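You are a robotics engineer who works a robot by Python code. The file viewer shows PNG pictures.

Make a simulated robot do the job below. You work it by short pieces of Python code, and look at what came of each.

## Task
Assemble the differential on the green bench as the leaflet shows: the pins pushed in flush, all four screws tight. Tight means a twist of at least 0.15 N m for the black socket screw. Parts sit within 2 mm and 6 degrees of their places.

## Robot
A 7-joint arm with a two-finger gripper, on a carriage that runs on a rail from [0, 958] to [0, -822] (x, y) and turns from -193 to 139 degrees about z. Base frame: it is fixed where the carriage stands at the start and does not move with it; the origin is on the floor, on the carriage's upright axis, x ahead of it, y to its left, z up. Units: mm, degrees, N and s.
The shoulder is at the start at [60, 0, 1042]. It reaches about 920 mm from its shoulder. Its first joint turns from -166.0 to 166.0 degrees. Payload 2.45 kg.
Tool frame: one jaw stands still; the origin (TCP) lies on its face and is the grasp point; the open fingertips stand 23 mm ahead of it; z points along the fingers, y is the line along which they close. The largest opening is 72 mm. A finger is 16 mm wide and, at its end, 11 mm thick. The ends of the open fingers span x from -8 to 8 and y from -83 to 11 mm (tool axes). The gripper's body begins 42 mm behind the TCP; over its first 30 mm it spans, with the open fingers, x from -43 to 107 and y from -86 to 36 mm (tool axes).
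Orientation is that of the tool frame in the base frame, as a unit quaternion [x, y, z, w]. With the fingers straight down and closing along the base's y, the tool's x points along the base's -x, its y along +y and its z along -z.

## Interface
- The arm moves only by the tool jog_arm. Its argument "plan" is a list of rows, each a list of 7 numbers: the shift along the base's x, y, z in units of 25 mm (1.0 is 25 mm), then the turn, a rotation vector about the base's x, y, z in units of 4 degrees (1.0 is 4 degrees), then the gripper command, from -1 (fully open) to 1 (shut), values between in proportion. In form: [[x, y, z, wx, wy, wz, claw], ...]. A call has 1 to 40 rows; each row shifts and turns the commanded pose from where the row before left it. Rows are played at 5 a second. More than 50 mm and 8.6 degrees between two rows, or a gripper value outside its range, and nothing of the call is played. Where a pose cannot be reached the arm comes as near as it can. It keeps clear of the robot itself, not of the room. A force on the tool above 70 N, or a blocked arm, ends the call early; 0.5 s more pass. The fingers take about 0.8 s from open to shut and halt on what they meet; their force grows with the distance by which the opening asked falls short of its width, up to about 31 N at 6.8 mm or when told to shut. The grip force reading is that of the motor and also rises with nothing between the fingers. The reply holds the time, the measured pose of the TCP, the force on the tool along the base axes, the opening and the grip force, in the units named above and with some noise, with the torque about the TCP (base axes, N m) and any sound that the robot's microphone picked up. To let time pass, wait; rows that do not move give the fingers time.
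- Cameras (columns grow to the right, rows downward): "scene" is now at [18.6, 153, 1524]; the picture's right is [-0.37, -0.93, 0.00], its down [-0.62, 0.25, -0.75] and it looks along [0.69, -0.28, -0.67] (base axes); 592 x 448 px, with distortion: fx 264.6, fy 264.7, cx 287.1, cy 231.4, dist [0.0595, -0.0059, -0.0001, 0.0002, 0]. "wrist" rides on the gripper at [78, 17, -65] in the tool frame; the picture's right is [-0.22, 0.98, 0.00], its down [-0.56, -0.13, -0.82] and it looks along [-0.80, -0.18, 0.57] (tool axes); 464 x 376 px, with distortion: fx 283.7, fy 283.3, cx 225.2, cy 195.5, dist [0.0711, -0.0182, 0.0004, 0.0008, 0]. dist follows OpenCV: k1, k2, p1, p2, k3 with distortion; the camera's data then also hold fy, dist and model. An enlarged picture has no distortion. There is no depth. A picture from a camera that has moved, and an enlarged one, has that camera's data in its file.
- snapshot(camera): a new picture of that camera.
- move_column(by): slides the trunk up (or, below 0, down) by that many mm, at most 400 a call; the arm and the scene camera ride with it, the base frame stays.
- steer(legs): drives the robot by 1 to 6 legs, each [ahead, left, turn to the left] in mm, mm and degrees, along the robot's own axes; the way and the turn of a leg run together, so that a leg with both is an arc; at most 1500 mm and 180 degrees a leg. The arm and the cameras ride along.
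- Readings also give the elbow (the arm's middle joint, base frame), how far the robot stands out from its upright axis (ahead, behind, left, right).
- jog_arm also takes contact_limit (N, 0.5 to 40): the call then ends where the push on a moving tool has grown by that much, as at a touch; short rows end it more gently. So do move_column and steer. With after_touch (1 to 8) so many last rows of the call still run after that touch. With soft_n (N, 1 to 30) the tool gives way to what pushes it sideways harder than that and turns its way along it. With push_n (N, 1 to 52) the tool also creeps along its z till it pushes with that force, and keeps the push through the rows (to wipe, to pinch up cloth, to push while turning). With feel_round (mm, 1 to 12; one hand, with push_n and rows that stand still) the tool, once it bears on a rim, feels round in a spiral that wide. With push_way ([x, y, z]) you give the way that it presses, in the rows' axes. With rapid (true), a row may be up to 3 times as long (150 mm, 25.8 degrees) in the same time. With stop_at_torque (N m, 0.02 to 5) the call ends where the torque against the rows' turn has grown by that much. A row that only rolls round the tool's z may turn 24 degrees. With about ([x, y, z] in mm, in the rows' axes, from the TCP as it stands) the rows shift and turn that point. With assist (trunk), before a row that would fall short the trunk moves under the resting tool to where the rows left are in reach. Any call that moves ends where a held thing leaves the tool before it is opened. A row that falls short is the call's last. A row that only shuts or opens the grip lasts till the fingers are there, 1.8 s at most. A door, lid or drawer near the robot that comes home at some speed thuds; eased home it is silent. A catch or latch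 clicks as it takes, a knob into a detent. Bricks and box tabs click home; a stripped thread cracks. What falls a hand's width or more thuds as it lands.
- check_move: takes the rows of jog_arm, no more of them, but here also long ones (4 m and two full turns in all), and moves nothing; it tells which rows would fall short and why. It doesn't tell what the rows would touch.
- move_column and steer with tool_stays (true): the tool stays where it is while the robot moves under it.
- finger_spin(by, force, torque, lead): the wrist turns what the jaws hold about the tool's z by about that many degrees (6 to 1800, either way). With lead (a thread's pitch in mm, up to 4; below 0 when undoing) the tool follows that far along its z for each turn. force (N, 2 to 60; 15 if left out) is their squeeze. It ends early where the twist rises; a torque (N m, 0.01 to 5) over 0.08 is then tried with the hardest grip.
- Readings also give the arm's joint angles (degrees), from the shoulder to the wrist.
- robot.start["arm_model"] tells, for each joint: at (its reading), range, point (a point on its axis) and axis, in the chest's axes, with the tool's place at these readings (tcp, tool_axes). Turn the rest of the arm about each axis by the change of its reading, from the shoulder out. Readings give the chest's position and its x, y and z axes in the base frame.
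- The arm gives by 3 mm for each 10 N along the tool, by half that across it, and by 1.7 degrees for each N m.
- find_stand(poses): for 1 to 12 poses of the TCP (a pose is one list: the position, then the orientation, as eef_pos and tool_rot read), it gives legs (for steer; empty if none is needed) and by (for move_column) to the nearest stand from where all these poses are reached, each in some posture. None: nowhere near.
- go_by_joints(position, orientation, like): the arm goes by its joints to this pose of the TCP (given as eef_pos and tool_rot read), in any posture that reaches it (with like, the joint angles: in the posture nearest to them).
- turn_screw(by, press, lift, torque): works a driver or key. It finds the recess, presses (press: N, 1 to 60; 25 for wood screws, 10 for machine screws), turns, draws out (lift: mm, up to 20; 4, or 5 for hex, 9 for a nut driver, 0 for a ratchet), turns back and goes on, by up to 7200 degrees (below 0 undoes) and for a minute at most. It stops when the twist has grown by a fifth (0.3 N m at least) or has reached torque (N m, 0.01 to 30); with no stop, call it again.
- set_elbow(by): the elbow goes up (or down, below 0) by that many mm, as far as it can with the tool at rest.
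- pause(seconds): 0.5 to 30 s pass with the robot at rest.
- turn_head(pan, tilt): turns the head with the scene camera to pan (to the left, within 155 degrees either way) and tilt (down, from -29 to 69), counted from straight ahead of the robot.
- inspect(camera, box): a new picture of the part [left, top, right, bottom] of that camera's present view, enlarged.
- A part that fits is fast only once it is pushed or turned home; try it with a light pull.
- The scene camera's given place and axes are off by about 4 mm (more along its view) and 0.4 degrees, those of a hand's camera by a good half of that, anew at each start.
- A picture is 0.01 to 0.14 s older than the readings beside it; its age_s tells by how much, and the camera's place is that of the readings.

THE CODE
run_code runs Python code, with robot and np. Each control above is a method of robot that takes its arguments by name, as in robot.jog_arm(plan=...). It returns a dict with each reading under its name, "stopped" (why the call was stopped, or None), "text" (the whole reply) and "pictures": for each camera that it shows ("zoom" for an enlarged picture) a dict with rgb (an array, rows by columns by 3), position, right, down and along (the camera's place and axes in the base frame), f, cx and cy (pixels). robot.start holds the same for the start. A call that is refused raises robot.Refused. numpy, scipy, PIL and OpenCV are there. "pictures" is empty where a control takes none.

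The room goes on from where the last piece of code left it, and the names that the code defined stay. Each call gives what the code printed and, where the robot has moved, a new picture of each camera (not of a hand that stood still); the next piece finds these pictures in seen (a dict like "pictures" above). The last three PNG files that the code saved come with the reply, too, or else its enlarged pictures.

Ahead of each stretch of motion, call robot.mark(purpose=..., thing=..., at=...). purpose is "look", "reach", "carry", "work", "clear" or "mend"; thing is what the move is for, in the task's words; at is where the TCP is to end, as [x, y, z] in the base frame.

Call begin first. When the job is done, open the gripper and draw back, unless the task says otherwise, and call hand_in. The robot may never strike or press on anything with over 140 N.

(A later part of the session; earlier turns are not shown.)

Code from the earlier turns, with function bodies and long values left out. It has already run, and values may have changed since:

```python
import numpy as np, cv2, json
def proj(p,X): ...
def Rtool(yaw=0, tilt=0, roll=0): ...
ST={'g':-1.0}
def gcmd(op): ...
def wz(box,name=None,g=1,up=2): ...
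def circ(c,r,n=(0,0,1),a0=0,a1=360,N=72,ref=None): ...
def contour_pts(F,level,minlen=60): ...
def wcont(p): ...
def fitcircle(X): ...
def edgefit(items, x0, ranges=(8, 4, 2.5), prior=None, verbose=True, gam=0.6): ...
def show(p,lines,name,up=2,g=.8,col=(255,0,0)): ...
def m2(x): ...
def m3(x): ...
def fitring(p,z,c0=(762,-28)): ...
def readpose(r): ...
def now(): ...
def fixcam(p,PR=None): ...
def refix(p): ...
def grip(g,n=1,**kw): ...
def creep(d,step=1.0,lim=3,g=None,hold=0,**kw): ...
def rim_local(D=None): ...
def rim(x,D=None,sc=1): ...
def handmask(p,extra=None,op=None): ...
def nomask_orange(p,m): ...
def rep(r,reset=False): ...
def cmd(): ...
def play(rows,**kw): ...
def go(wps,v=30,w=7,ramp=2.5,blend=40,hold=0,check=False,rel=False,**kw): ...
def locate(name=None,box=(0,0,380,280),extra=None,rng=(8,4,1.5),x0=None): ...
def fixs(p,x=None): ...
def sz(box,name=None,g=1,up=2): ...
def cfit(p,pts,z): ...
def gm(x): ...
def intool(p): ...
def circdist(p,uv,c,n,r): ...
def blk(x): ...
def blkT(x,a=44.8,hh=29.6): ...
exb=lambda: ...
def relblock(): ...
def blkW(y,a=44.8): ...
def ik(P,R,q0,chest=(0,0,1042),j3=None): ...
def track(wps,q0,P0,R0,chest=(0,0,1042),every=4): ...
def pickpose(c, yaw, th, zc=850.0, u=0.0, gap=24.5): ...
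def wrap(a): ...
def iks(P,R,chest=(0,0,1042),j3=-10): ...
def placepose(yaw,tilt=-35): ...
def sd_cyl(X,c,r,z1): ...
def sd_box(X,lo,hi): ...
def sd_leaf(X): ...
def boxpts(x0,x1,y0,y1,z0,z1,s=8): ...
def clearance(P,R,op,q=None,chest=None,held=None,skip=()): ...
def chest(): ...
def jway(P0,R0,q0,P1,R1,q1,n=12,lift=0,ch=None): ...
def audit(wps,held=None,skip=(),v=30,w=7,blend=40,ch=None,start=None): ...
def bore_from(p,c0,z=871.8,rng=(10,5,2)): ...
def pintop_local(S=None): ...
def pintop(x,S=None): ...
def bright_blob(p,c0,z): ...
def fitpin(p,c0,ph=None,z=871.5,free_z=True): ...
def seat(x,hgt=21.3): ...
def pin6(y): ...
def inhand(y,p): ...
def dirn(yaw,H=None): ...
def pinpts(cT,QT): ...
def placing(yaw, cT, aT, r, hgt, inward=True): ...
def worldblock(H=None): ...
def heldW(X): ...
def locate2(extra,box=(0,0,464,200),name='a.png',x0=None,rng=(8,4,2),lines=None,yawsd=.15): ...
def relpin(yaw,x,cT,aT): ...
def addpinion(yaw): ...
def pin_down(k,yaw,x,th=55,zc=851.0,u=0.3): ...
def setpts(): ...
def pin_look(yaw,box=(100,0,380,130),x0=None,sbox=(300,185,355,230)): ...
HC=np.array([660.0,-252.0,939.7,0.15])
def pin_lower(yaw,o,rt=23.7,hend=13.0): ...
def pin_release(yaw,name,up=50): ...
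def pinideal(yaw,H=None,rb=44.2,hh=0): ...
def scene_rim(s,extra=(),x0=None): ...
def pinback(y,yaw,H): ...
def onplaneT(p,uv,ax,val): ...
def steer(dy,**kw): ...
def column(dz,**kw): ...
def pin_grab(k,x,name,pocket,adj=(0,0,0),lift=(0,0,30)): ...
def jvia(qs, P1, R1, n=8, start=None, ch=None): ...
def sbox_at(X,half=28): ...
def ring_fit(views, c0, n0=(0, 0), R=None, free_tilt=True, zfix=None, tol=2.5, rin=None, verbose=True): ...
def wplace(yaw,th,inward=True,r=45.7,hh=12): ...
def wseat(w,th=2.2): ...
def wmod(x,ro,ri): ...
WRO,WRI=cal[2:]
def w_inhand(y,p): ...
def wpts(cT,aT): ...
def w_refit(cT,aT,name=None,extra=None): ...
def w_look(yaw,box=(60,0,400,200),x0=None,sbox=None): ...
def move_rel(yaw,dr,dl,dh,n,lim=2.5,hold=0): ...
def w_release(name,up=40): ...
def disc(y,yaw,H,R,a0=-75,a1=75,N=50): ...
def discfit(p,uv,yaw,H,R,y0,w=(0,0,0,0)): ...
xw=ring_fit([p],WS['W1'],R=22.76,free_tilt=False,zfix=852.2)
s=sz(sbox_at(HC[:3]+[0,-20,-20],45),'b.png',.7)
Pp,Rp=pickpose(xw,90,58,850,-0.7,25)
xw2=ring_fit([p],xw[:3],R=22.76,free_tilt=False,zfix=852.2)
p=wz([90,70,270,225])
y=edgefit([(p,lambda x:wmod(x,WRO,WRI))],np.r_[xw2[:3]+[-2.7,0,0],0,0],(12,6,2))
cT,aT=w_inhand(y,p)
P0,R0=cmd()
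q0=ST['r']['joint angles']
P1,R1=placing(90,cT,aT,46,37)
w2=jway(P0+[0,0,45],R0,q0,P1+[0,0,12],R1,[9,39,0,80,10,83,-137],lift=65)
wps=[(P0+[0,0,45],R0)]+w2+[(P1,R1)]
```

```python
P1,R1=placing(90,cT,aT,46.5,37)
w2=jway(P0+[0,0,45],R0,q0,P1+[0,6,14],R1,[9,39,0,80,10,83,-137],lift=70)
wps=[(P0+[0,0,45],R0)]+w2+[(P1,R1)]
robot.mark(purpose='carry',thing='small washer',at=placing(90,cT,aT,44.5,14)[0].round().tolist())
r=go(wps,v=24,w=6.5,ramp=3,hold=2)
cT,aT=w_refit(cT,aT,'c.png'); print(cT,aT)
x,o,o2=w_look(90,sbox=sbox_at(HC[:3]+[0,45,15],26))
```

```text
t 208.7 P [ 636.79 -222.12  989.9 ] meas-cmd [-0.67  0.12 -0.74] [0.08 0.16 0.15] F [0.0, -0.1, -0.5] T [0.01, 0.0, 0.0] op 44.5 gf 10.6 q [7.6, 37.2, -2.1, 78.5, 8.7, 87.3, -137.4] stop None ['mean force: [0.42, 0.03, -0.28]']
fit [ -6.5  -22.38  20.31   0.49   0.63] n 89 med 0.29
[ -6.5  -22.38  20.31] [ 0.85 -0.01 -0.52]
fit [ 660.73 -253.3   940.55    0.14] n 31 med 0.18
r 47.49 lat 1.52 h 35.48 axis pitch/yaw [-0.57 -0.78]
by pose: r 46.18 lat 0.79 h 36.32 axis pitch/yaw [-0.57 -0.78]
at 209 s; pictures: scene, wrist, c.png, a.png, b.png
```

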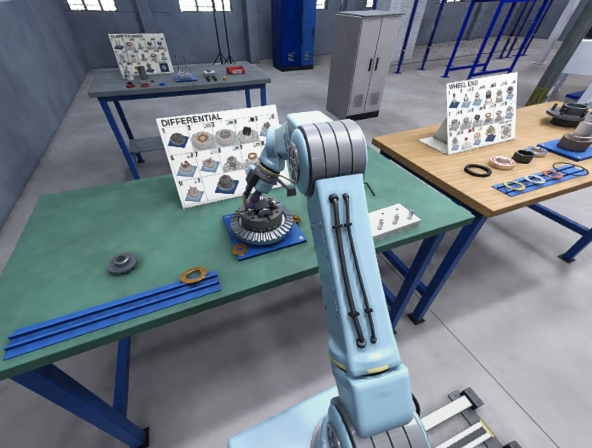

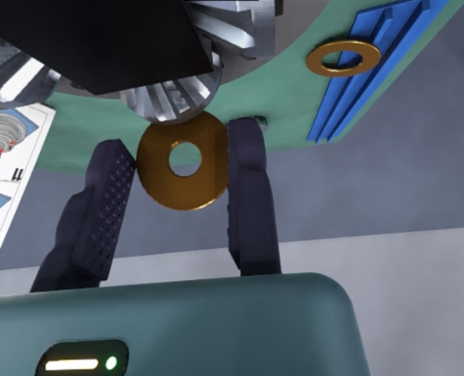

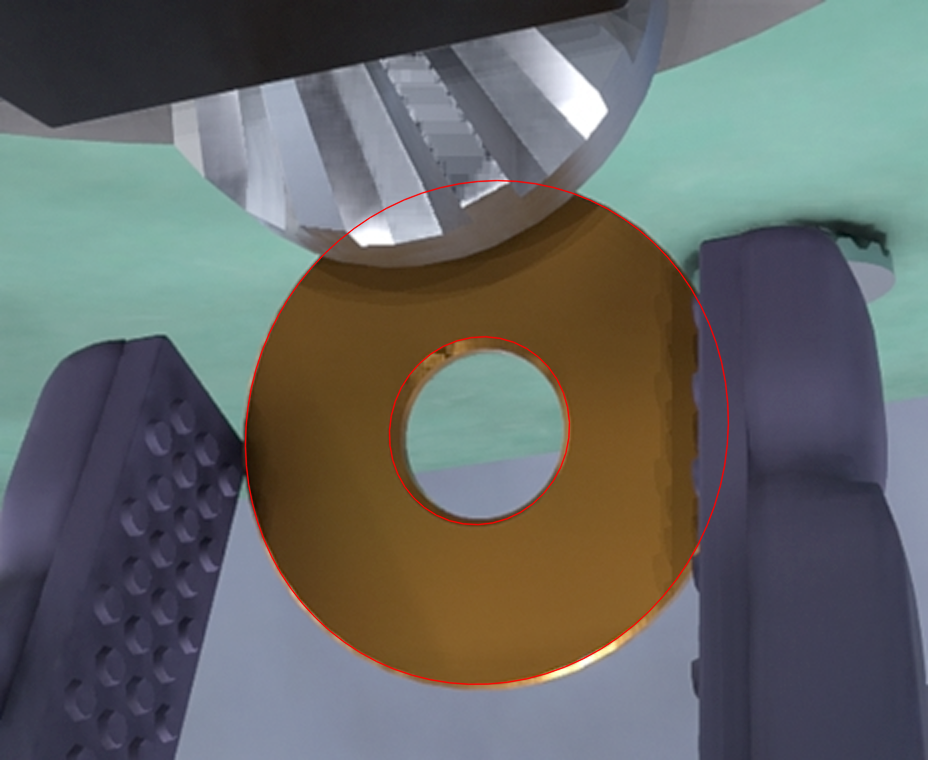

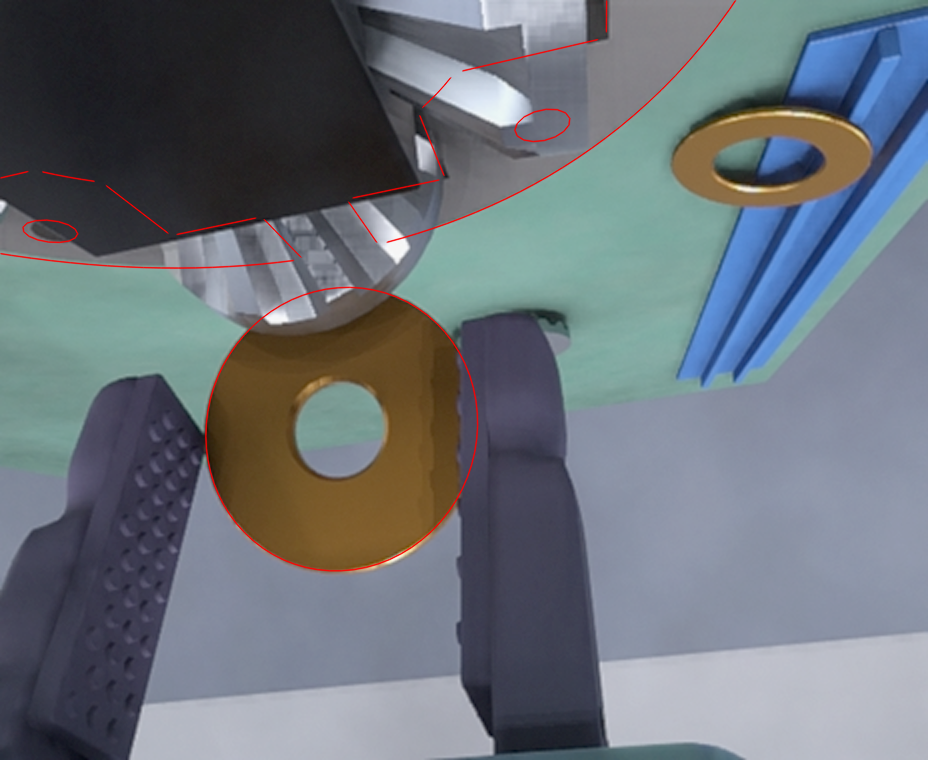

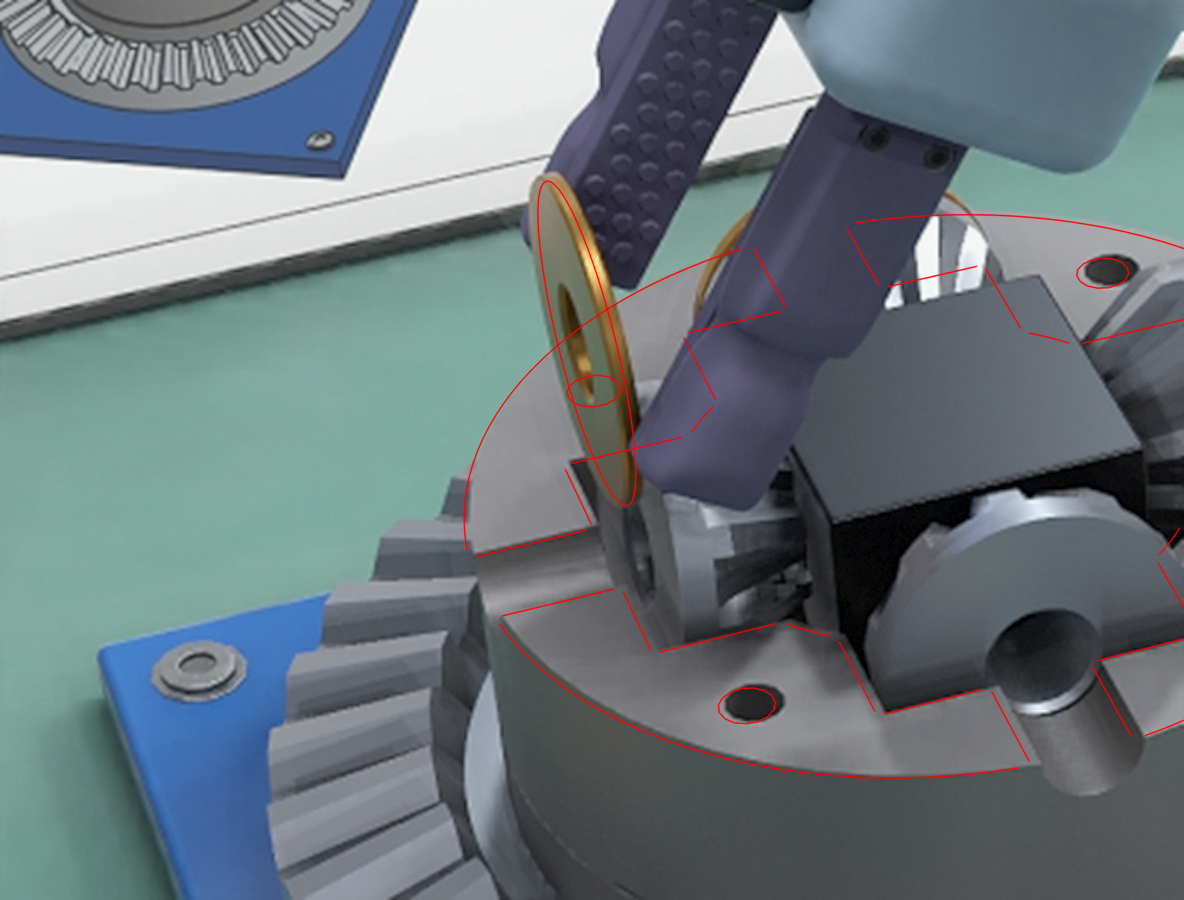

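```python
def handpts():
    P,R=now(); op=ST['r']['opening']
    return [boxpts(-9,9,-1,15,-45,24,50)@R.T+P,boxpts(-9,9,-op-15,-op+1,-45,24,50)@R.T+P,boxpts(-22,22,-86,30,-80,-40,50)@R.T+P]
def w_scene(yaw,sbox,name='b.png',d0=(0,0,0)):
    s=sz(sbox); P,R=now(); c=P+R@cT; a=R@aT; d=dirn(yaw); t=np.array([-d[1],d[0],0])
    xr=scene_rim(s,handpts()+[heldW(wpts(cT,aT))]); 
    m=np.ones(s['rgb'].shape[:2],np.uint8)
    cv2.fillConvexPoly(m,cv2.convexHull(proj(s,handpts()[0] if np.linalg.norm(handpts()[0].mean(0)-s['position'])<np.linalg.norm(handpts()[1].mean(0)-s['position']) else handpts()[1]).astype(np.int32)),0)
    s['mask']=cv2.erode(m,np.ones((9,9),np.uint8))
    v=c-s['position']; v/=np.linalg.norm(v); sg=1 if v@a<0 else -1   # +1: front face is seen
    def mod(x):
        cc=c+x[0]*d+x[1]*t+[0,0,x[2]]; n=a+np.radians(x[3])*np.array([0,0,1.]); n/=np.linalg.norm(n)
        f=cc if sg>0 else cc-2.2*n; b=cc-2.2*n if sg>0 else cc
        vp=-(v-n*(v@n)); vp/=np.linalg.norm(vp)
        return [circ(f,22.3,n,N=60),circ(b,22.3,n,a0=-75,a1=75,N=30,ref=vp),circ(f,8.0,n,N=30)]
    x=edgefit([(s,mod)],np.r_[d0,0],(8,4,2),prior=lambda x:np.r_[x[:3]*.6,x[3]*.3,(x[0]*d+x[1]*t+[0,0,x[2]]-(xr[:3]-HC[:3]))@v*4])
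    show(s,rim(xr)+mod(x),name,g=.7)
    cc=c+x[0]*d+x[1]*t+[0,0,x[2]]-xr[:3]; o=np.array([cc@d,cc@t,cc[2]]); print('scene: r,lat,h',o,'pitch',np.degrees(a[2])+x[3]); return o
SB=sbox_at(HC[:3]+[0,25,10],28)
o3=w_scene(90,SB,d0=(-1.3,0,0))
```

```text
fit [ 654.81 -252.13  943.75    0.02] n 189 med 0.25
fit [-1.02  0.15  0.81 -0.15] n 94 med 0.43
scene: r,lat,h [45.27 -4.25 33.08] pitch -0.7163220601988105
at 209 s; pictures: b.png
```

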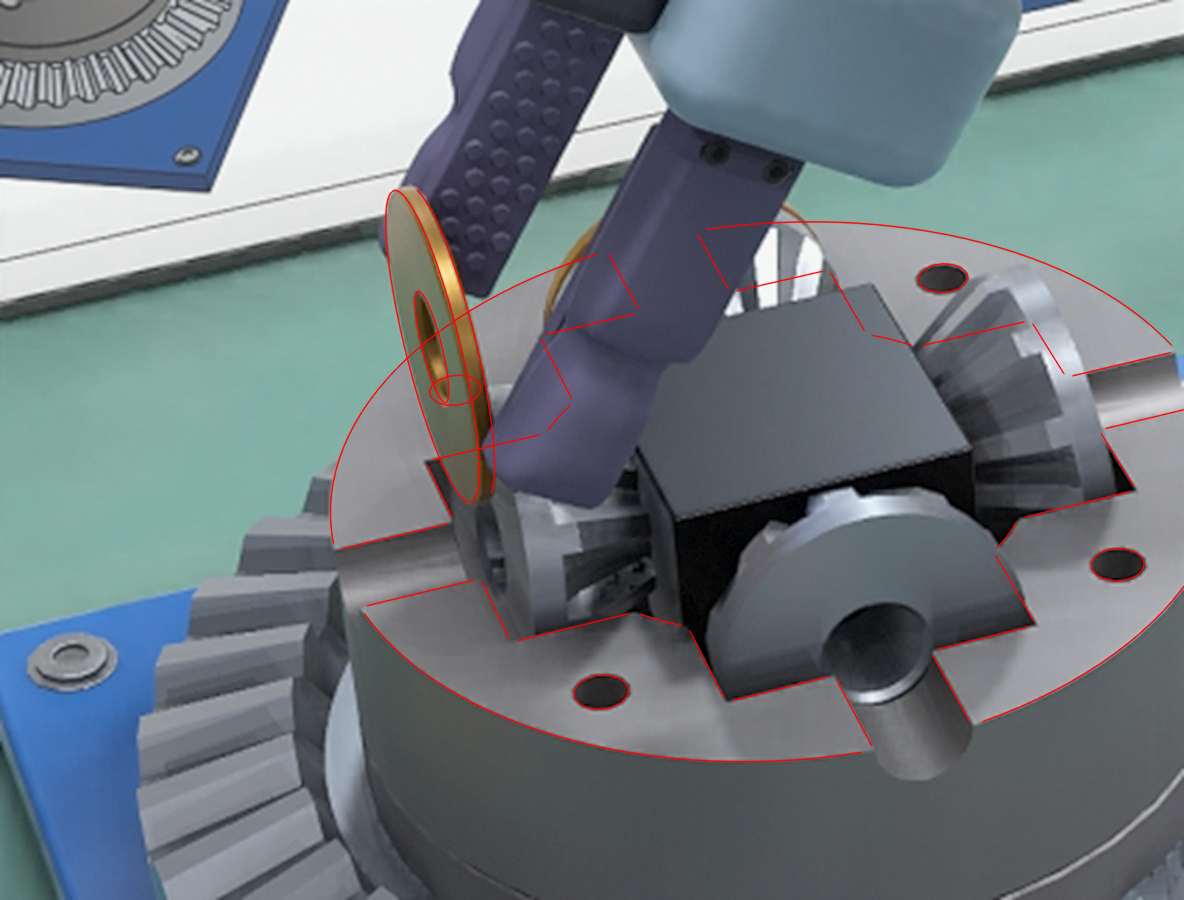

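```python
def w_scene(yaw,sbox,name='b.png',d0=(0,0,0)):
    s=sz(sbox); P,R=now(); c=P+R@cT; a=R@aT; d=dirn(yaw); t=np.array([-d[1],d[0],0])
    xr=scene_rim(s,handpts()+[heldW(wpts(cT,aT))]); 
    vv=xr[:3]-s['position']; off=xr[:3]+vv*(HC[2]-xr[2])/vv[2]-HC[:3]
    m=np.ones(s['rgb'].shape[:2],np.uint8); hp=handpts()
    cv2.fillConvexPoly(m,cv2.convexHull(proj(s,min(hp[:2],key=lambda X:np.linalg.norm(X.mean(0)-s['position']))).astype(np.int32)),0)
    s['mask']=cv2.erode(m,np.ones((9,9),np.uint8))
    v=c-s['position']; v/=np.linalg.norm(v); sg=1 if v@a<0 else -1
    def mod(x):
        cc=c+off+x[0]*d+x[1]*t+[0,0,x[2]]; n=a+np.radians(x[3])*np.array([0,0,1.]); n/=np.linalg.norm(n)
        f=cc if sg>0 else cc-2.2*n; b=cc-2.2*n if sg>0 else cc
        vp=-(v-n*(v@n)); vp/=np.linalg.norm(vp)
        L=[circ(f,22.3,n,N=60),circ(b,22.3,n,a0=-75,a1=75,N=30,ref=vp),circ(f,8.0,n,N=30)]
        return L
    x=edgefit([(s,mod)],np.r_[d0,0],(8,4,2),prior=lambda x:np.r_[x[:2]*.6,x[2]*4,x[3]*.3])
    show(s,rim(xr)+mod(x),name,g=.7)
    cc=c+x[0]*d+x[1]*t+[0,0,x[2]]-HC[:3]; o=np.array([cc@d,cc@t,cc[2]]); print('scene: r,lat,h',o,'pitch',np.degrees(a[2])+x[3]); return o
r=play(move_rel(90,-2.7,-.7,-10,6,hold=1),contact_limit=2.5)
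relpin(90,HC,cT,aT); o3=w_scene(90,SB)
x,o,o2=w_look(90)
```

```text
t 210.3 P [ 637.65 -224.06  979.75] meas-cmd [-0.35  1.05 -0.79] [0.09 0.2  0.14] F [0.2, 0.1, -0.1] T [0.0, 0.04, -0.03] op 44.5 gf 11.0 q [7.8, 37.9, -2.0, 79.2, 9.4, 85.9, -137.6] stop None []
r 44.25 lat -0.05 h 26.15 axis pitch/yaw [-0.59 -0.79]
fit [ 654.32 -252.05  944.14   -0.01] n 176 med 0.25
fit [ 1.25 -0.09  0.01 -0.47] n 94 med 0.39
scene: r,lat,h [45.49 -0.14 26.16] pitch -1.0546267581473754
fit [ 660.45 -252.47  940.22    0.15] n 22 med 0.1
r 44.72 lat 0.4 h 25.63 axis pitch/yaw [-0.59 -0.79]
by pose: r 44.25 lat -0.05 h 26.15 axis pitch/yaw [-0.59 -0.79]
at 210 s; pictures: scene, wrist, b.png, a.png
```

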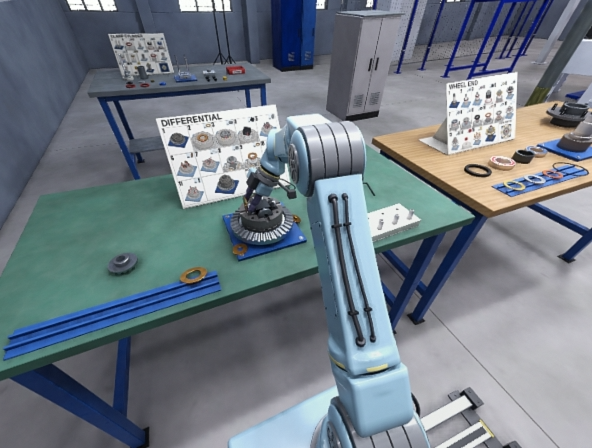

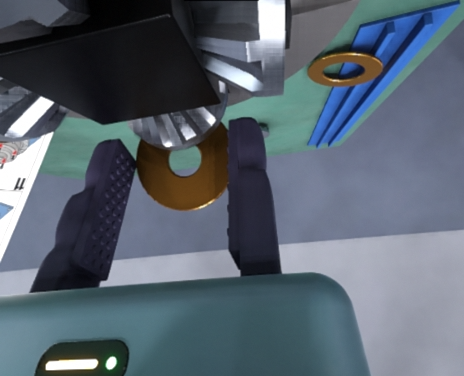

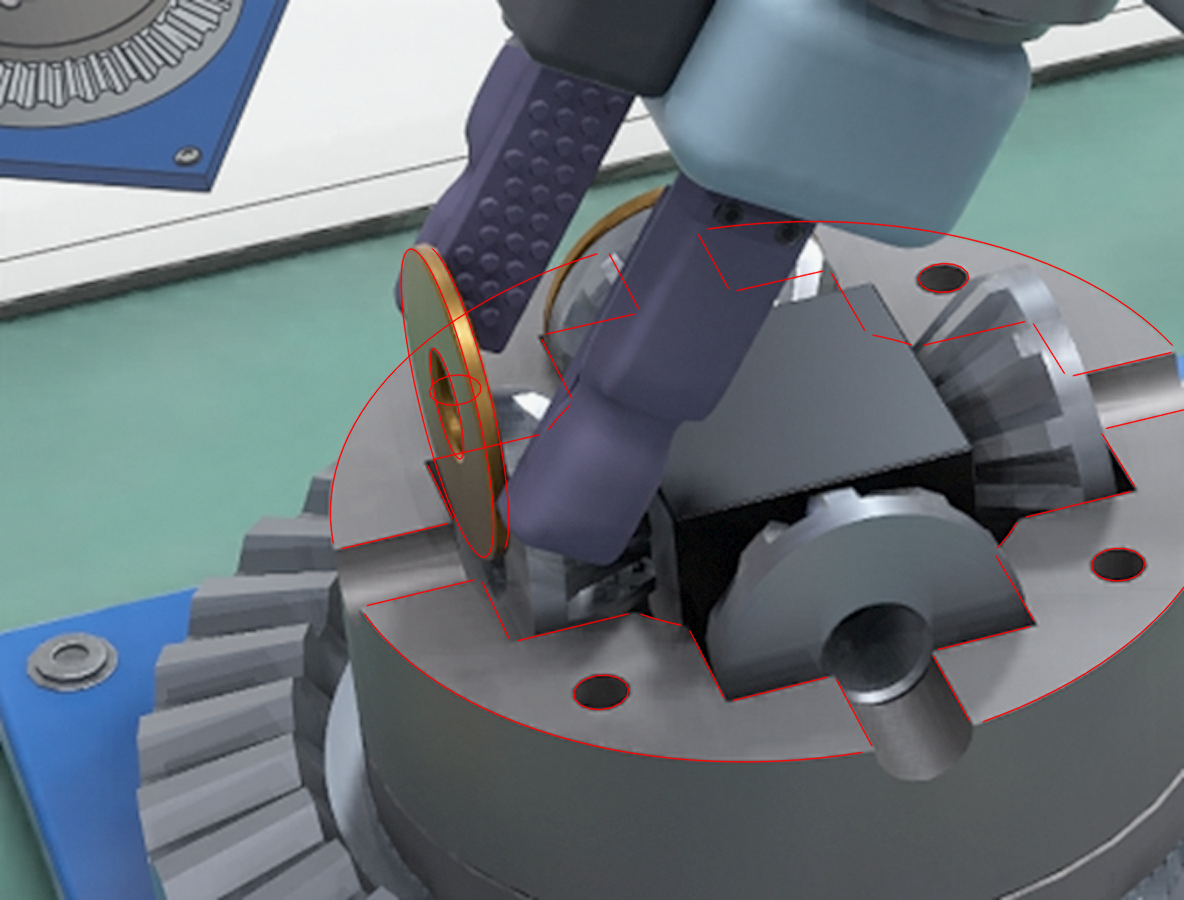

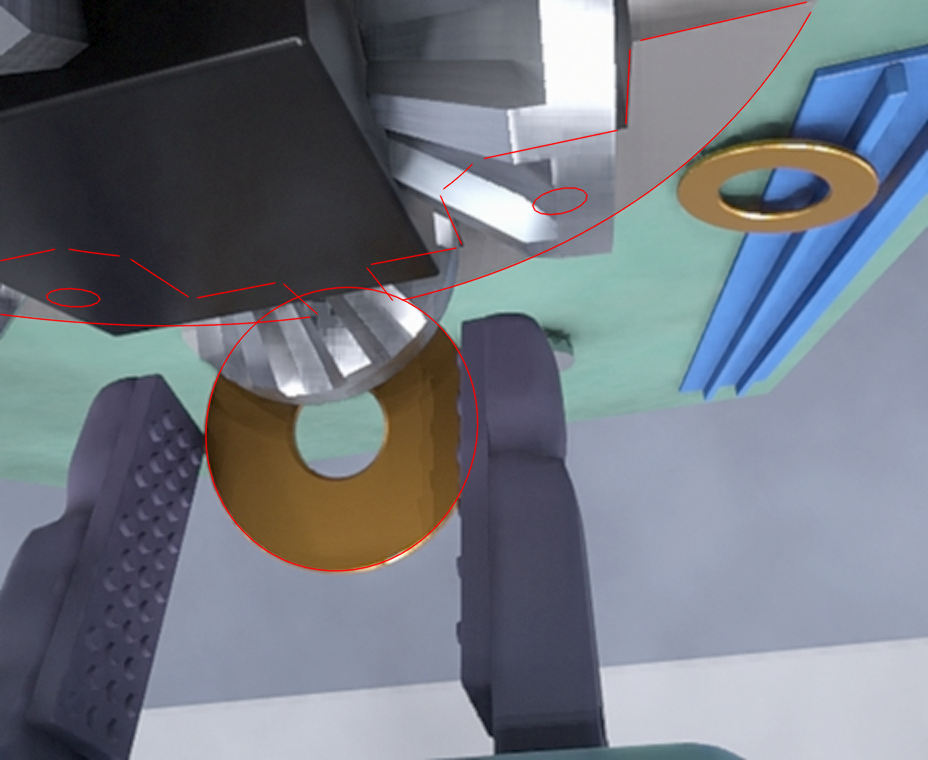

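```python
r=play(move_rel(90,-1.9,0,-1.5,3)+move_rel(90,0,0,-6,6),contact_limit=2.5)
relpin(90,HC,cT,aT); o3=w_scene(90,SB)
p=wz([60,0,400,250],'a.png',.7)
```

```text
t 212.4 P [ 637.79 -225.76  972.7 ] meas-cmd [-0.11  1.1  -0.07] [-0.05  0.2   0.05] F [-0.1, -0.1, -0.9] T [-0.04, 0.02, -0.02] op 44.5 gf 11.1 q [8.0, 38.3, -1.9, 79.6, 9.8, 85.0, -137.9] stop None []
r 42.49 lat -0.2 h 19.07 axis pitch/yaw [-0.47 -0.72]
fit [ 654.52 -252.    944.03   -0.01] n 172 med 0.25
fit [ 0.97 -1.3   0.04 -5.27] n 95 med 0.57
scene: r,lat,h [43.46 -1.5  19.11] pitch -5.738659642562694
at 212 s; pictures: scene, wrist, b.png, a.png
```

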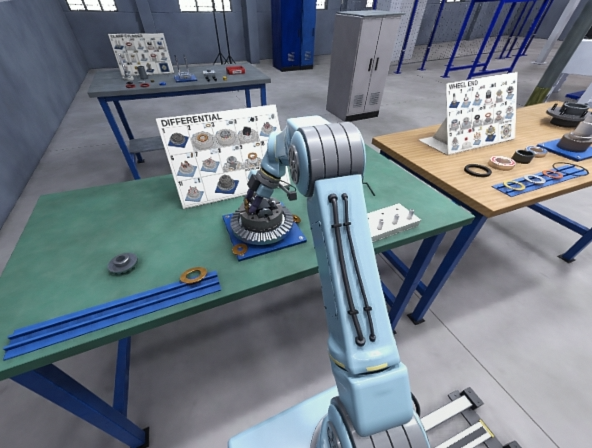

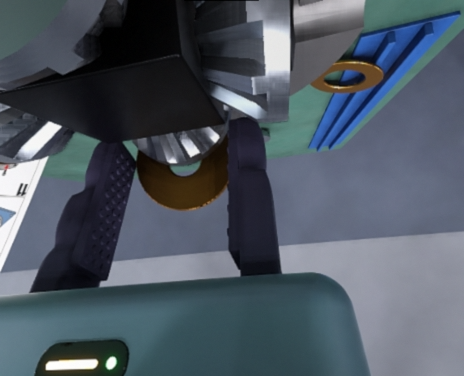

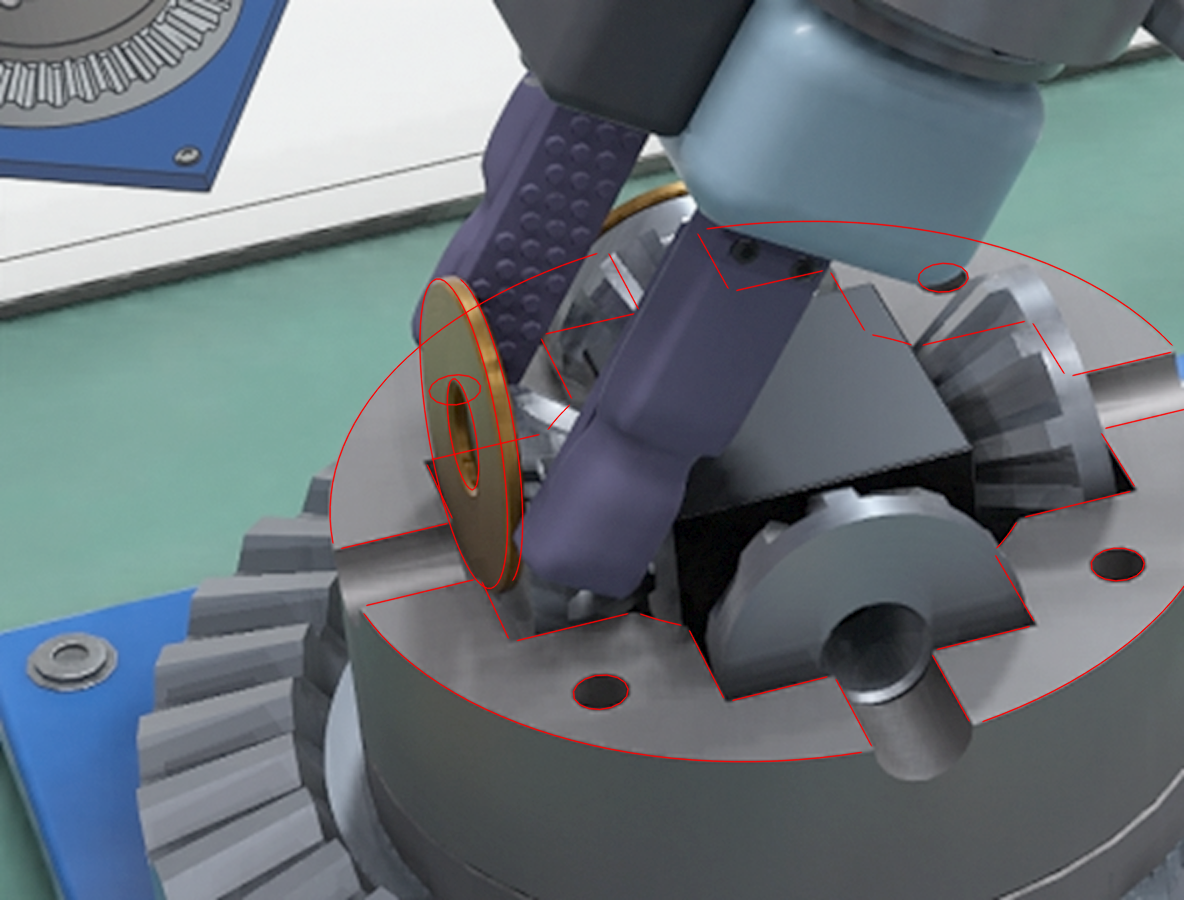

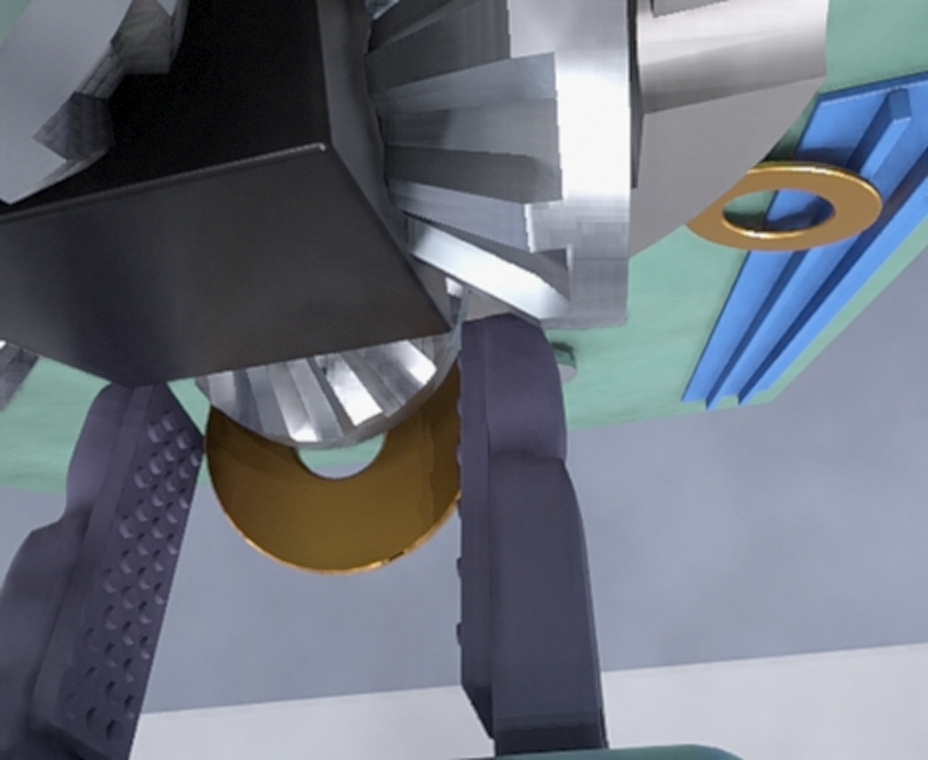

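```python
r=play(move_rel(90,1.2,0,-2,2)+move_rel(90,0.3,0,-3.3,4),contact_limit=2.5)
relpin(90,HC,cT,aT); o3=w_scene(90,SB)
```

```text
t 214.4 P [ 637.6  -223.93  968.8 ] meas-cmd [-0.26  1.04  1.35] [-0.02  0.14 -0.01] F [-0.5, -0.2, -0.1] T [-0.01, 0.0, -0.02] op 44.5 gf 10.6 q [8.1, 38.4, -1.7, 80.2, 10.2, 84.3, -138.0] stop stopped in row 6: the force on the tool changed by as much as was asked; the commanded pose now lies on the row's line, as far along as the tool got []
r 44.3 lat -0.03 h 15.18 axis pitch/yaw [-0.49 -0.67]
fit [ 654.38 -252.04  944.12   -0.01] n 172 med 0.26
fit [-0.44 -0.77  0.03 -3.49] n 90 med 0.39
scene: r,lat,h [43.86 -0.81 15.2 ] pitch -3.9760387605864818
at 214 s; pictures: scene, wrist, b.png
```

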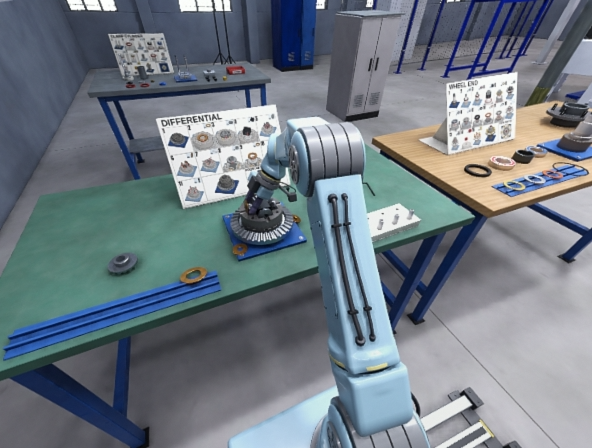

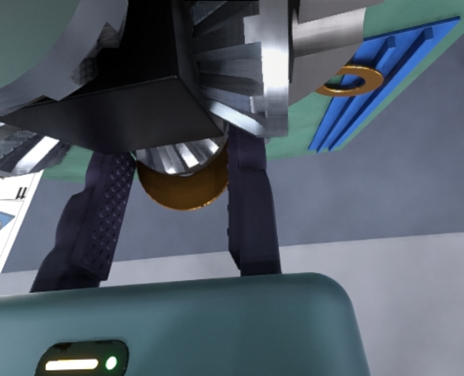

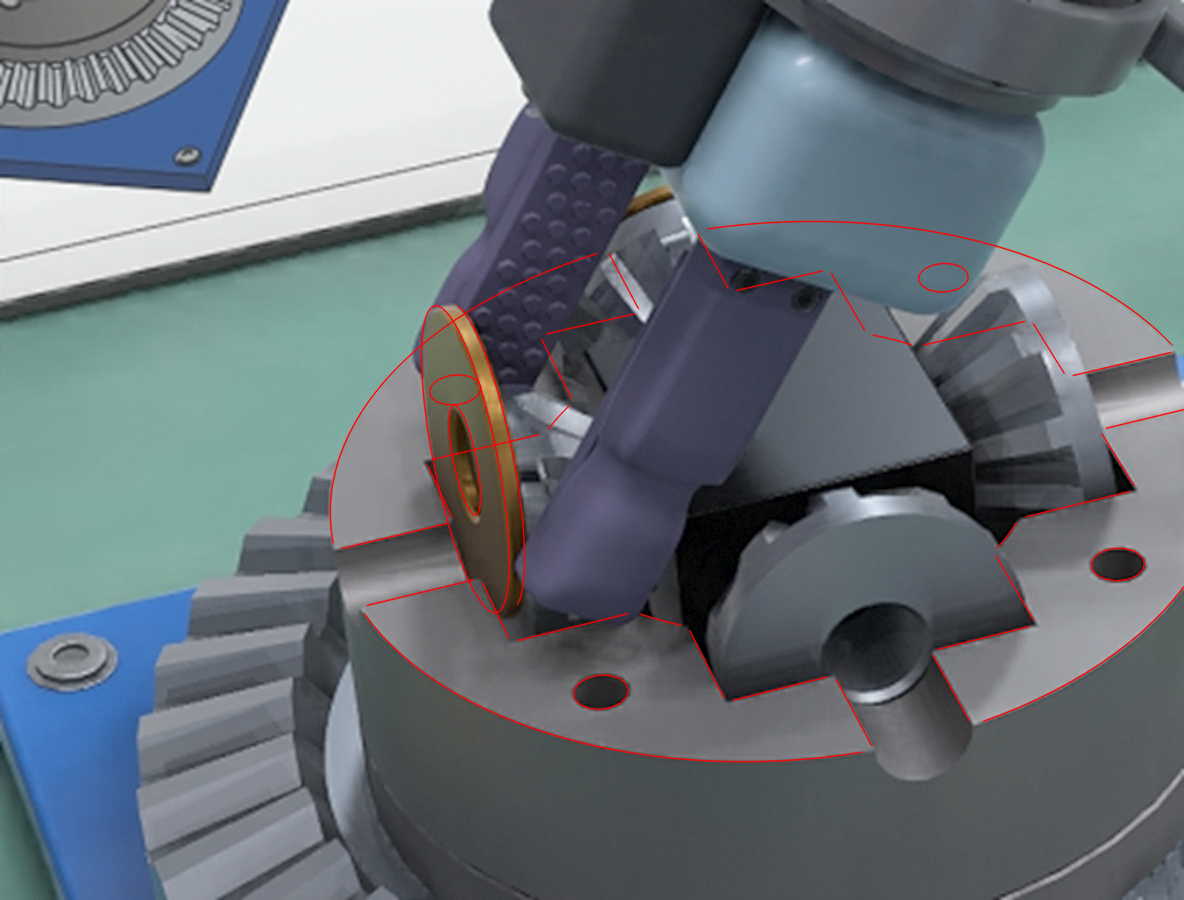

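```python
def press_pose(yaw,tyaw,tip,r=45,lat=0):
    R=Rtool(tyaw); d=dirn(yaw); t=np.array([-d[1],d[0],0]); return HC[:3]+r*d+lat*t+[0,0,tip]-R@np.array([0,0,23.]),R
Pq,Rq=press_pose(90,90,44)
robot.mark(purpose='clear',thing='small washer',at=Pq.round().tolist())
r=grip(gcmd(52)); P,R=cmd()
Rm=Rtool(90,-16)
wps=[(P+2*R[:,1]+[0,0,5],R),(P+3*R[:,1]+[0,0,22],R),(np.r_[P[0]-2,(P[1]+Pq[1])/2,Pq[2]+8],Rm,gcmd(48)),(Pq+[-6,0,9],Rq,gcmd(14)),(Pq,Rq,gcmd(0))]
qe=audit(wps,v=14,w=6,blend=6)
```

```text
t 214.9 P [ 637.6  -223.85  968.8 ] meas-cmd [-0.   0.1  0. ] [0. 0. 0.] F [0.5, -0.4, -0.4] T [-0.02, 0.01, 0.02] op 51.5 gf 0.1 q [8.1, 38.4, -1.7, 80.2, 10.2, 84.3, -138.0] stop None ['mean force: [-0.23, 0.01, 0.01]']
11 rows; maxstep [2. 1. 0. 2. 6. 1. 4.] ikerr 0.0 minJ6 84.0 end [  -3.   38.   -2.   69.  -24.   86. -114.] 
 {'finger': ('set90', 3.3, 0), 'body': ('set-90', 25.8, 0), 'wrist': ('set-90', 71.4, 0), 'arm': ('set-90', 104.1, 0)}
every row is in reach
at 215 s; pictures: scene, wrist
```

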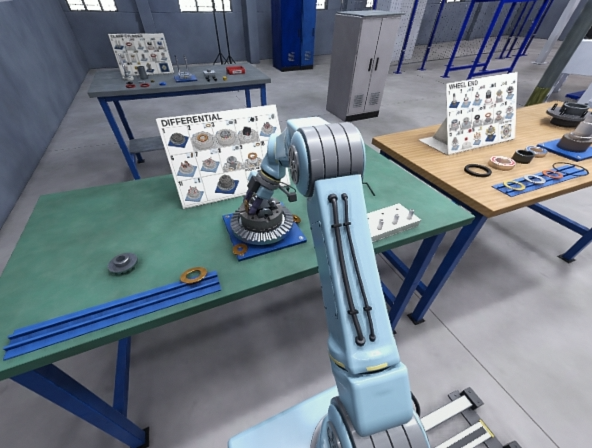

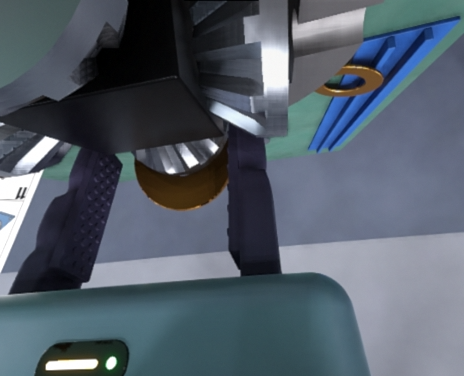

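```python
r=go(wps,v=14,w=6,blend=6,hold=1)
s=sz(SB,'b.png',.7)
print('tip h',now()[0][2]-23-HC[2], 'r',(now()[0]-HC[:3])@dirn(90))
```

```text
t 217.6 P [ 659.79 -208.49 1005.49] meas-cmd [-0.12 -1.86 -1.52] [0.04 0.08 0.26] F [-0.4, 0.5, 0.2] T [0.03, 0.02, 0.01] op 0.0 gf 24.7 q [-8.4, 38.4, -12.1, 69.3, -17.5, 86.9, -118.8] stop None []
tip h 42.78578387289588 r 43.50904028835393
at 218 s; pictures: scene, wrist, b.png
```

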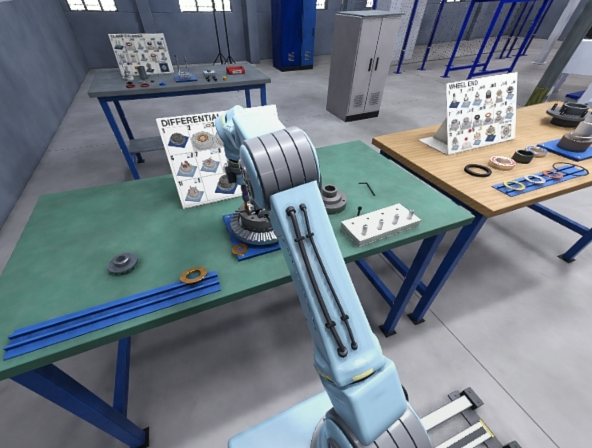

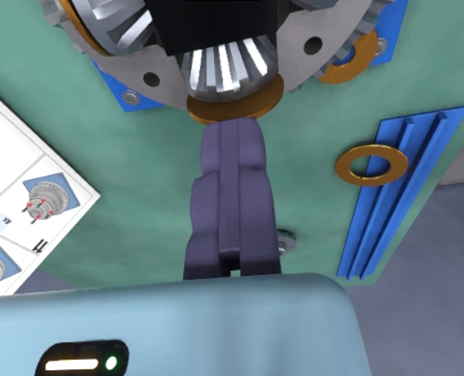

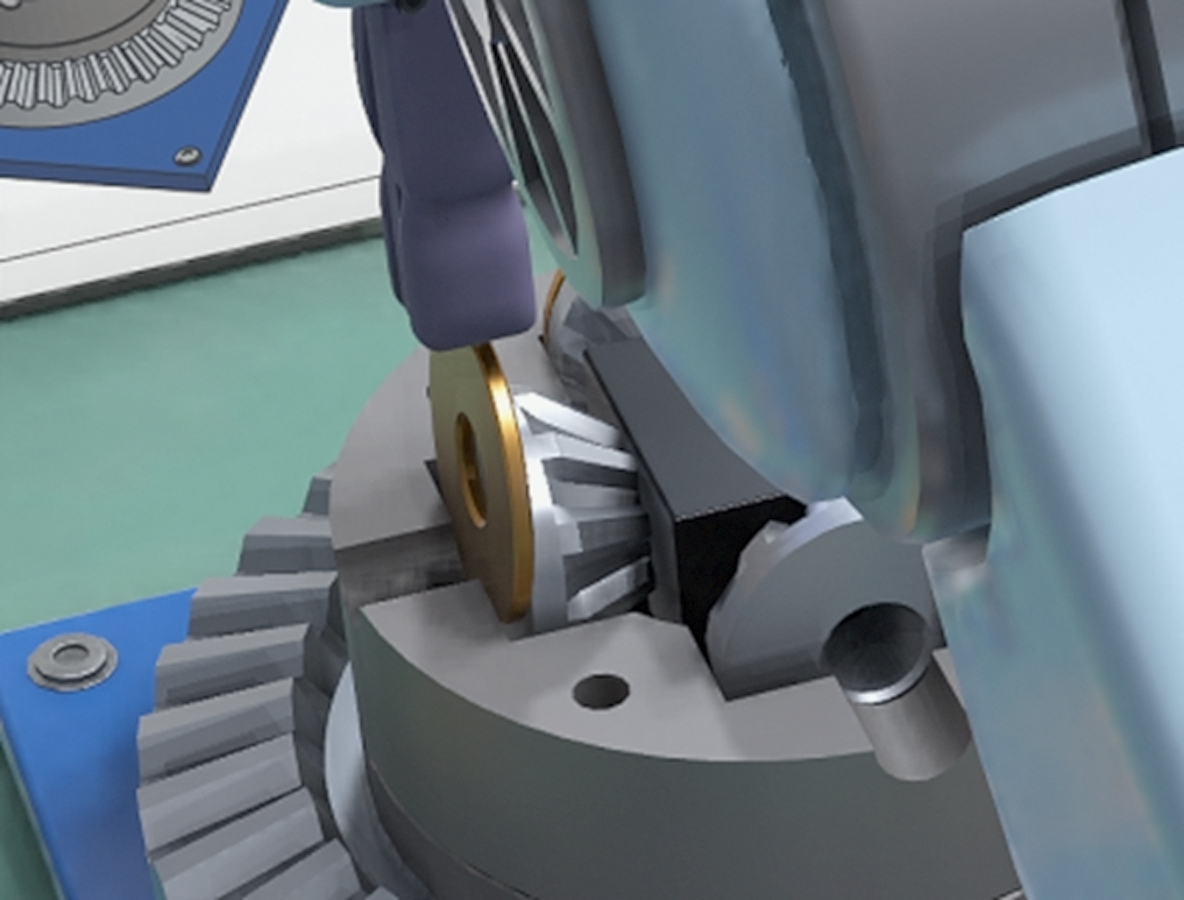

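```python
robot.mark(purpose='work',thing='small washer',at=press_pose(90,90,22.3)[0].round().tolist())
r=play(move_rel(90,0.5,0,-8,3)+move_rel(90,1,0,-12.5,8)+move_rel(90,0,0,-2,3),contact_limit=12)
print('tip h',now()[0][2]-23-HC[2], 'r',(now()[0]-HC[:3])@dirn(90))
s=sz(SB,'b.png',.7); p=wz([100,0,340,190],'a.png',.7)
```

```text
t 220.6 P [ 659.98 -206.32  984.67] meas-cmd [ 0.14 -0.68  0.87] [0.07 0.04 0.25] F [-0.2, 0.9, 3.0] T [0.02, 0.02, 0.03] op 0.0 gf 24.3 q [-8.5, 39.2, -11.7, 71.4, -16.0, 83.3, -117.3] stop None []
tip h 21.971255394332275 r 45.67654469913347
at 221 s; pictures: scene, wrist, b.png, a.png
```

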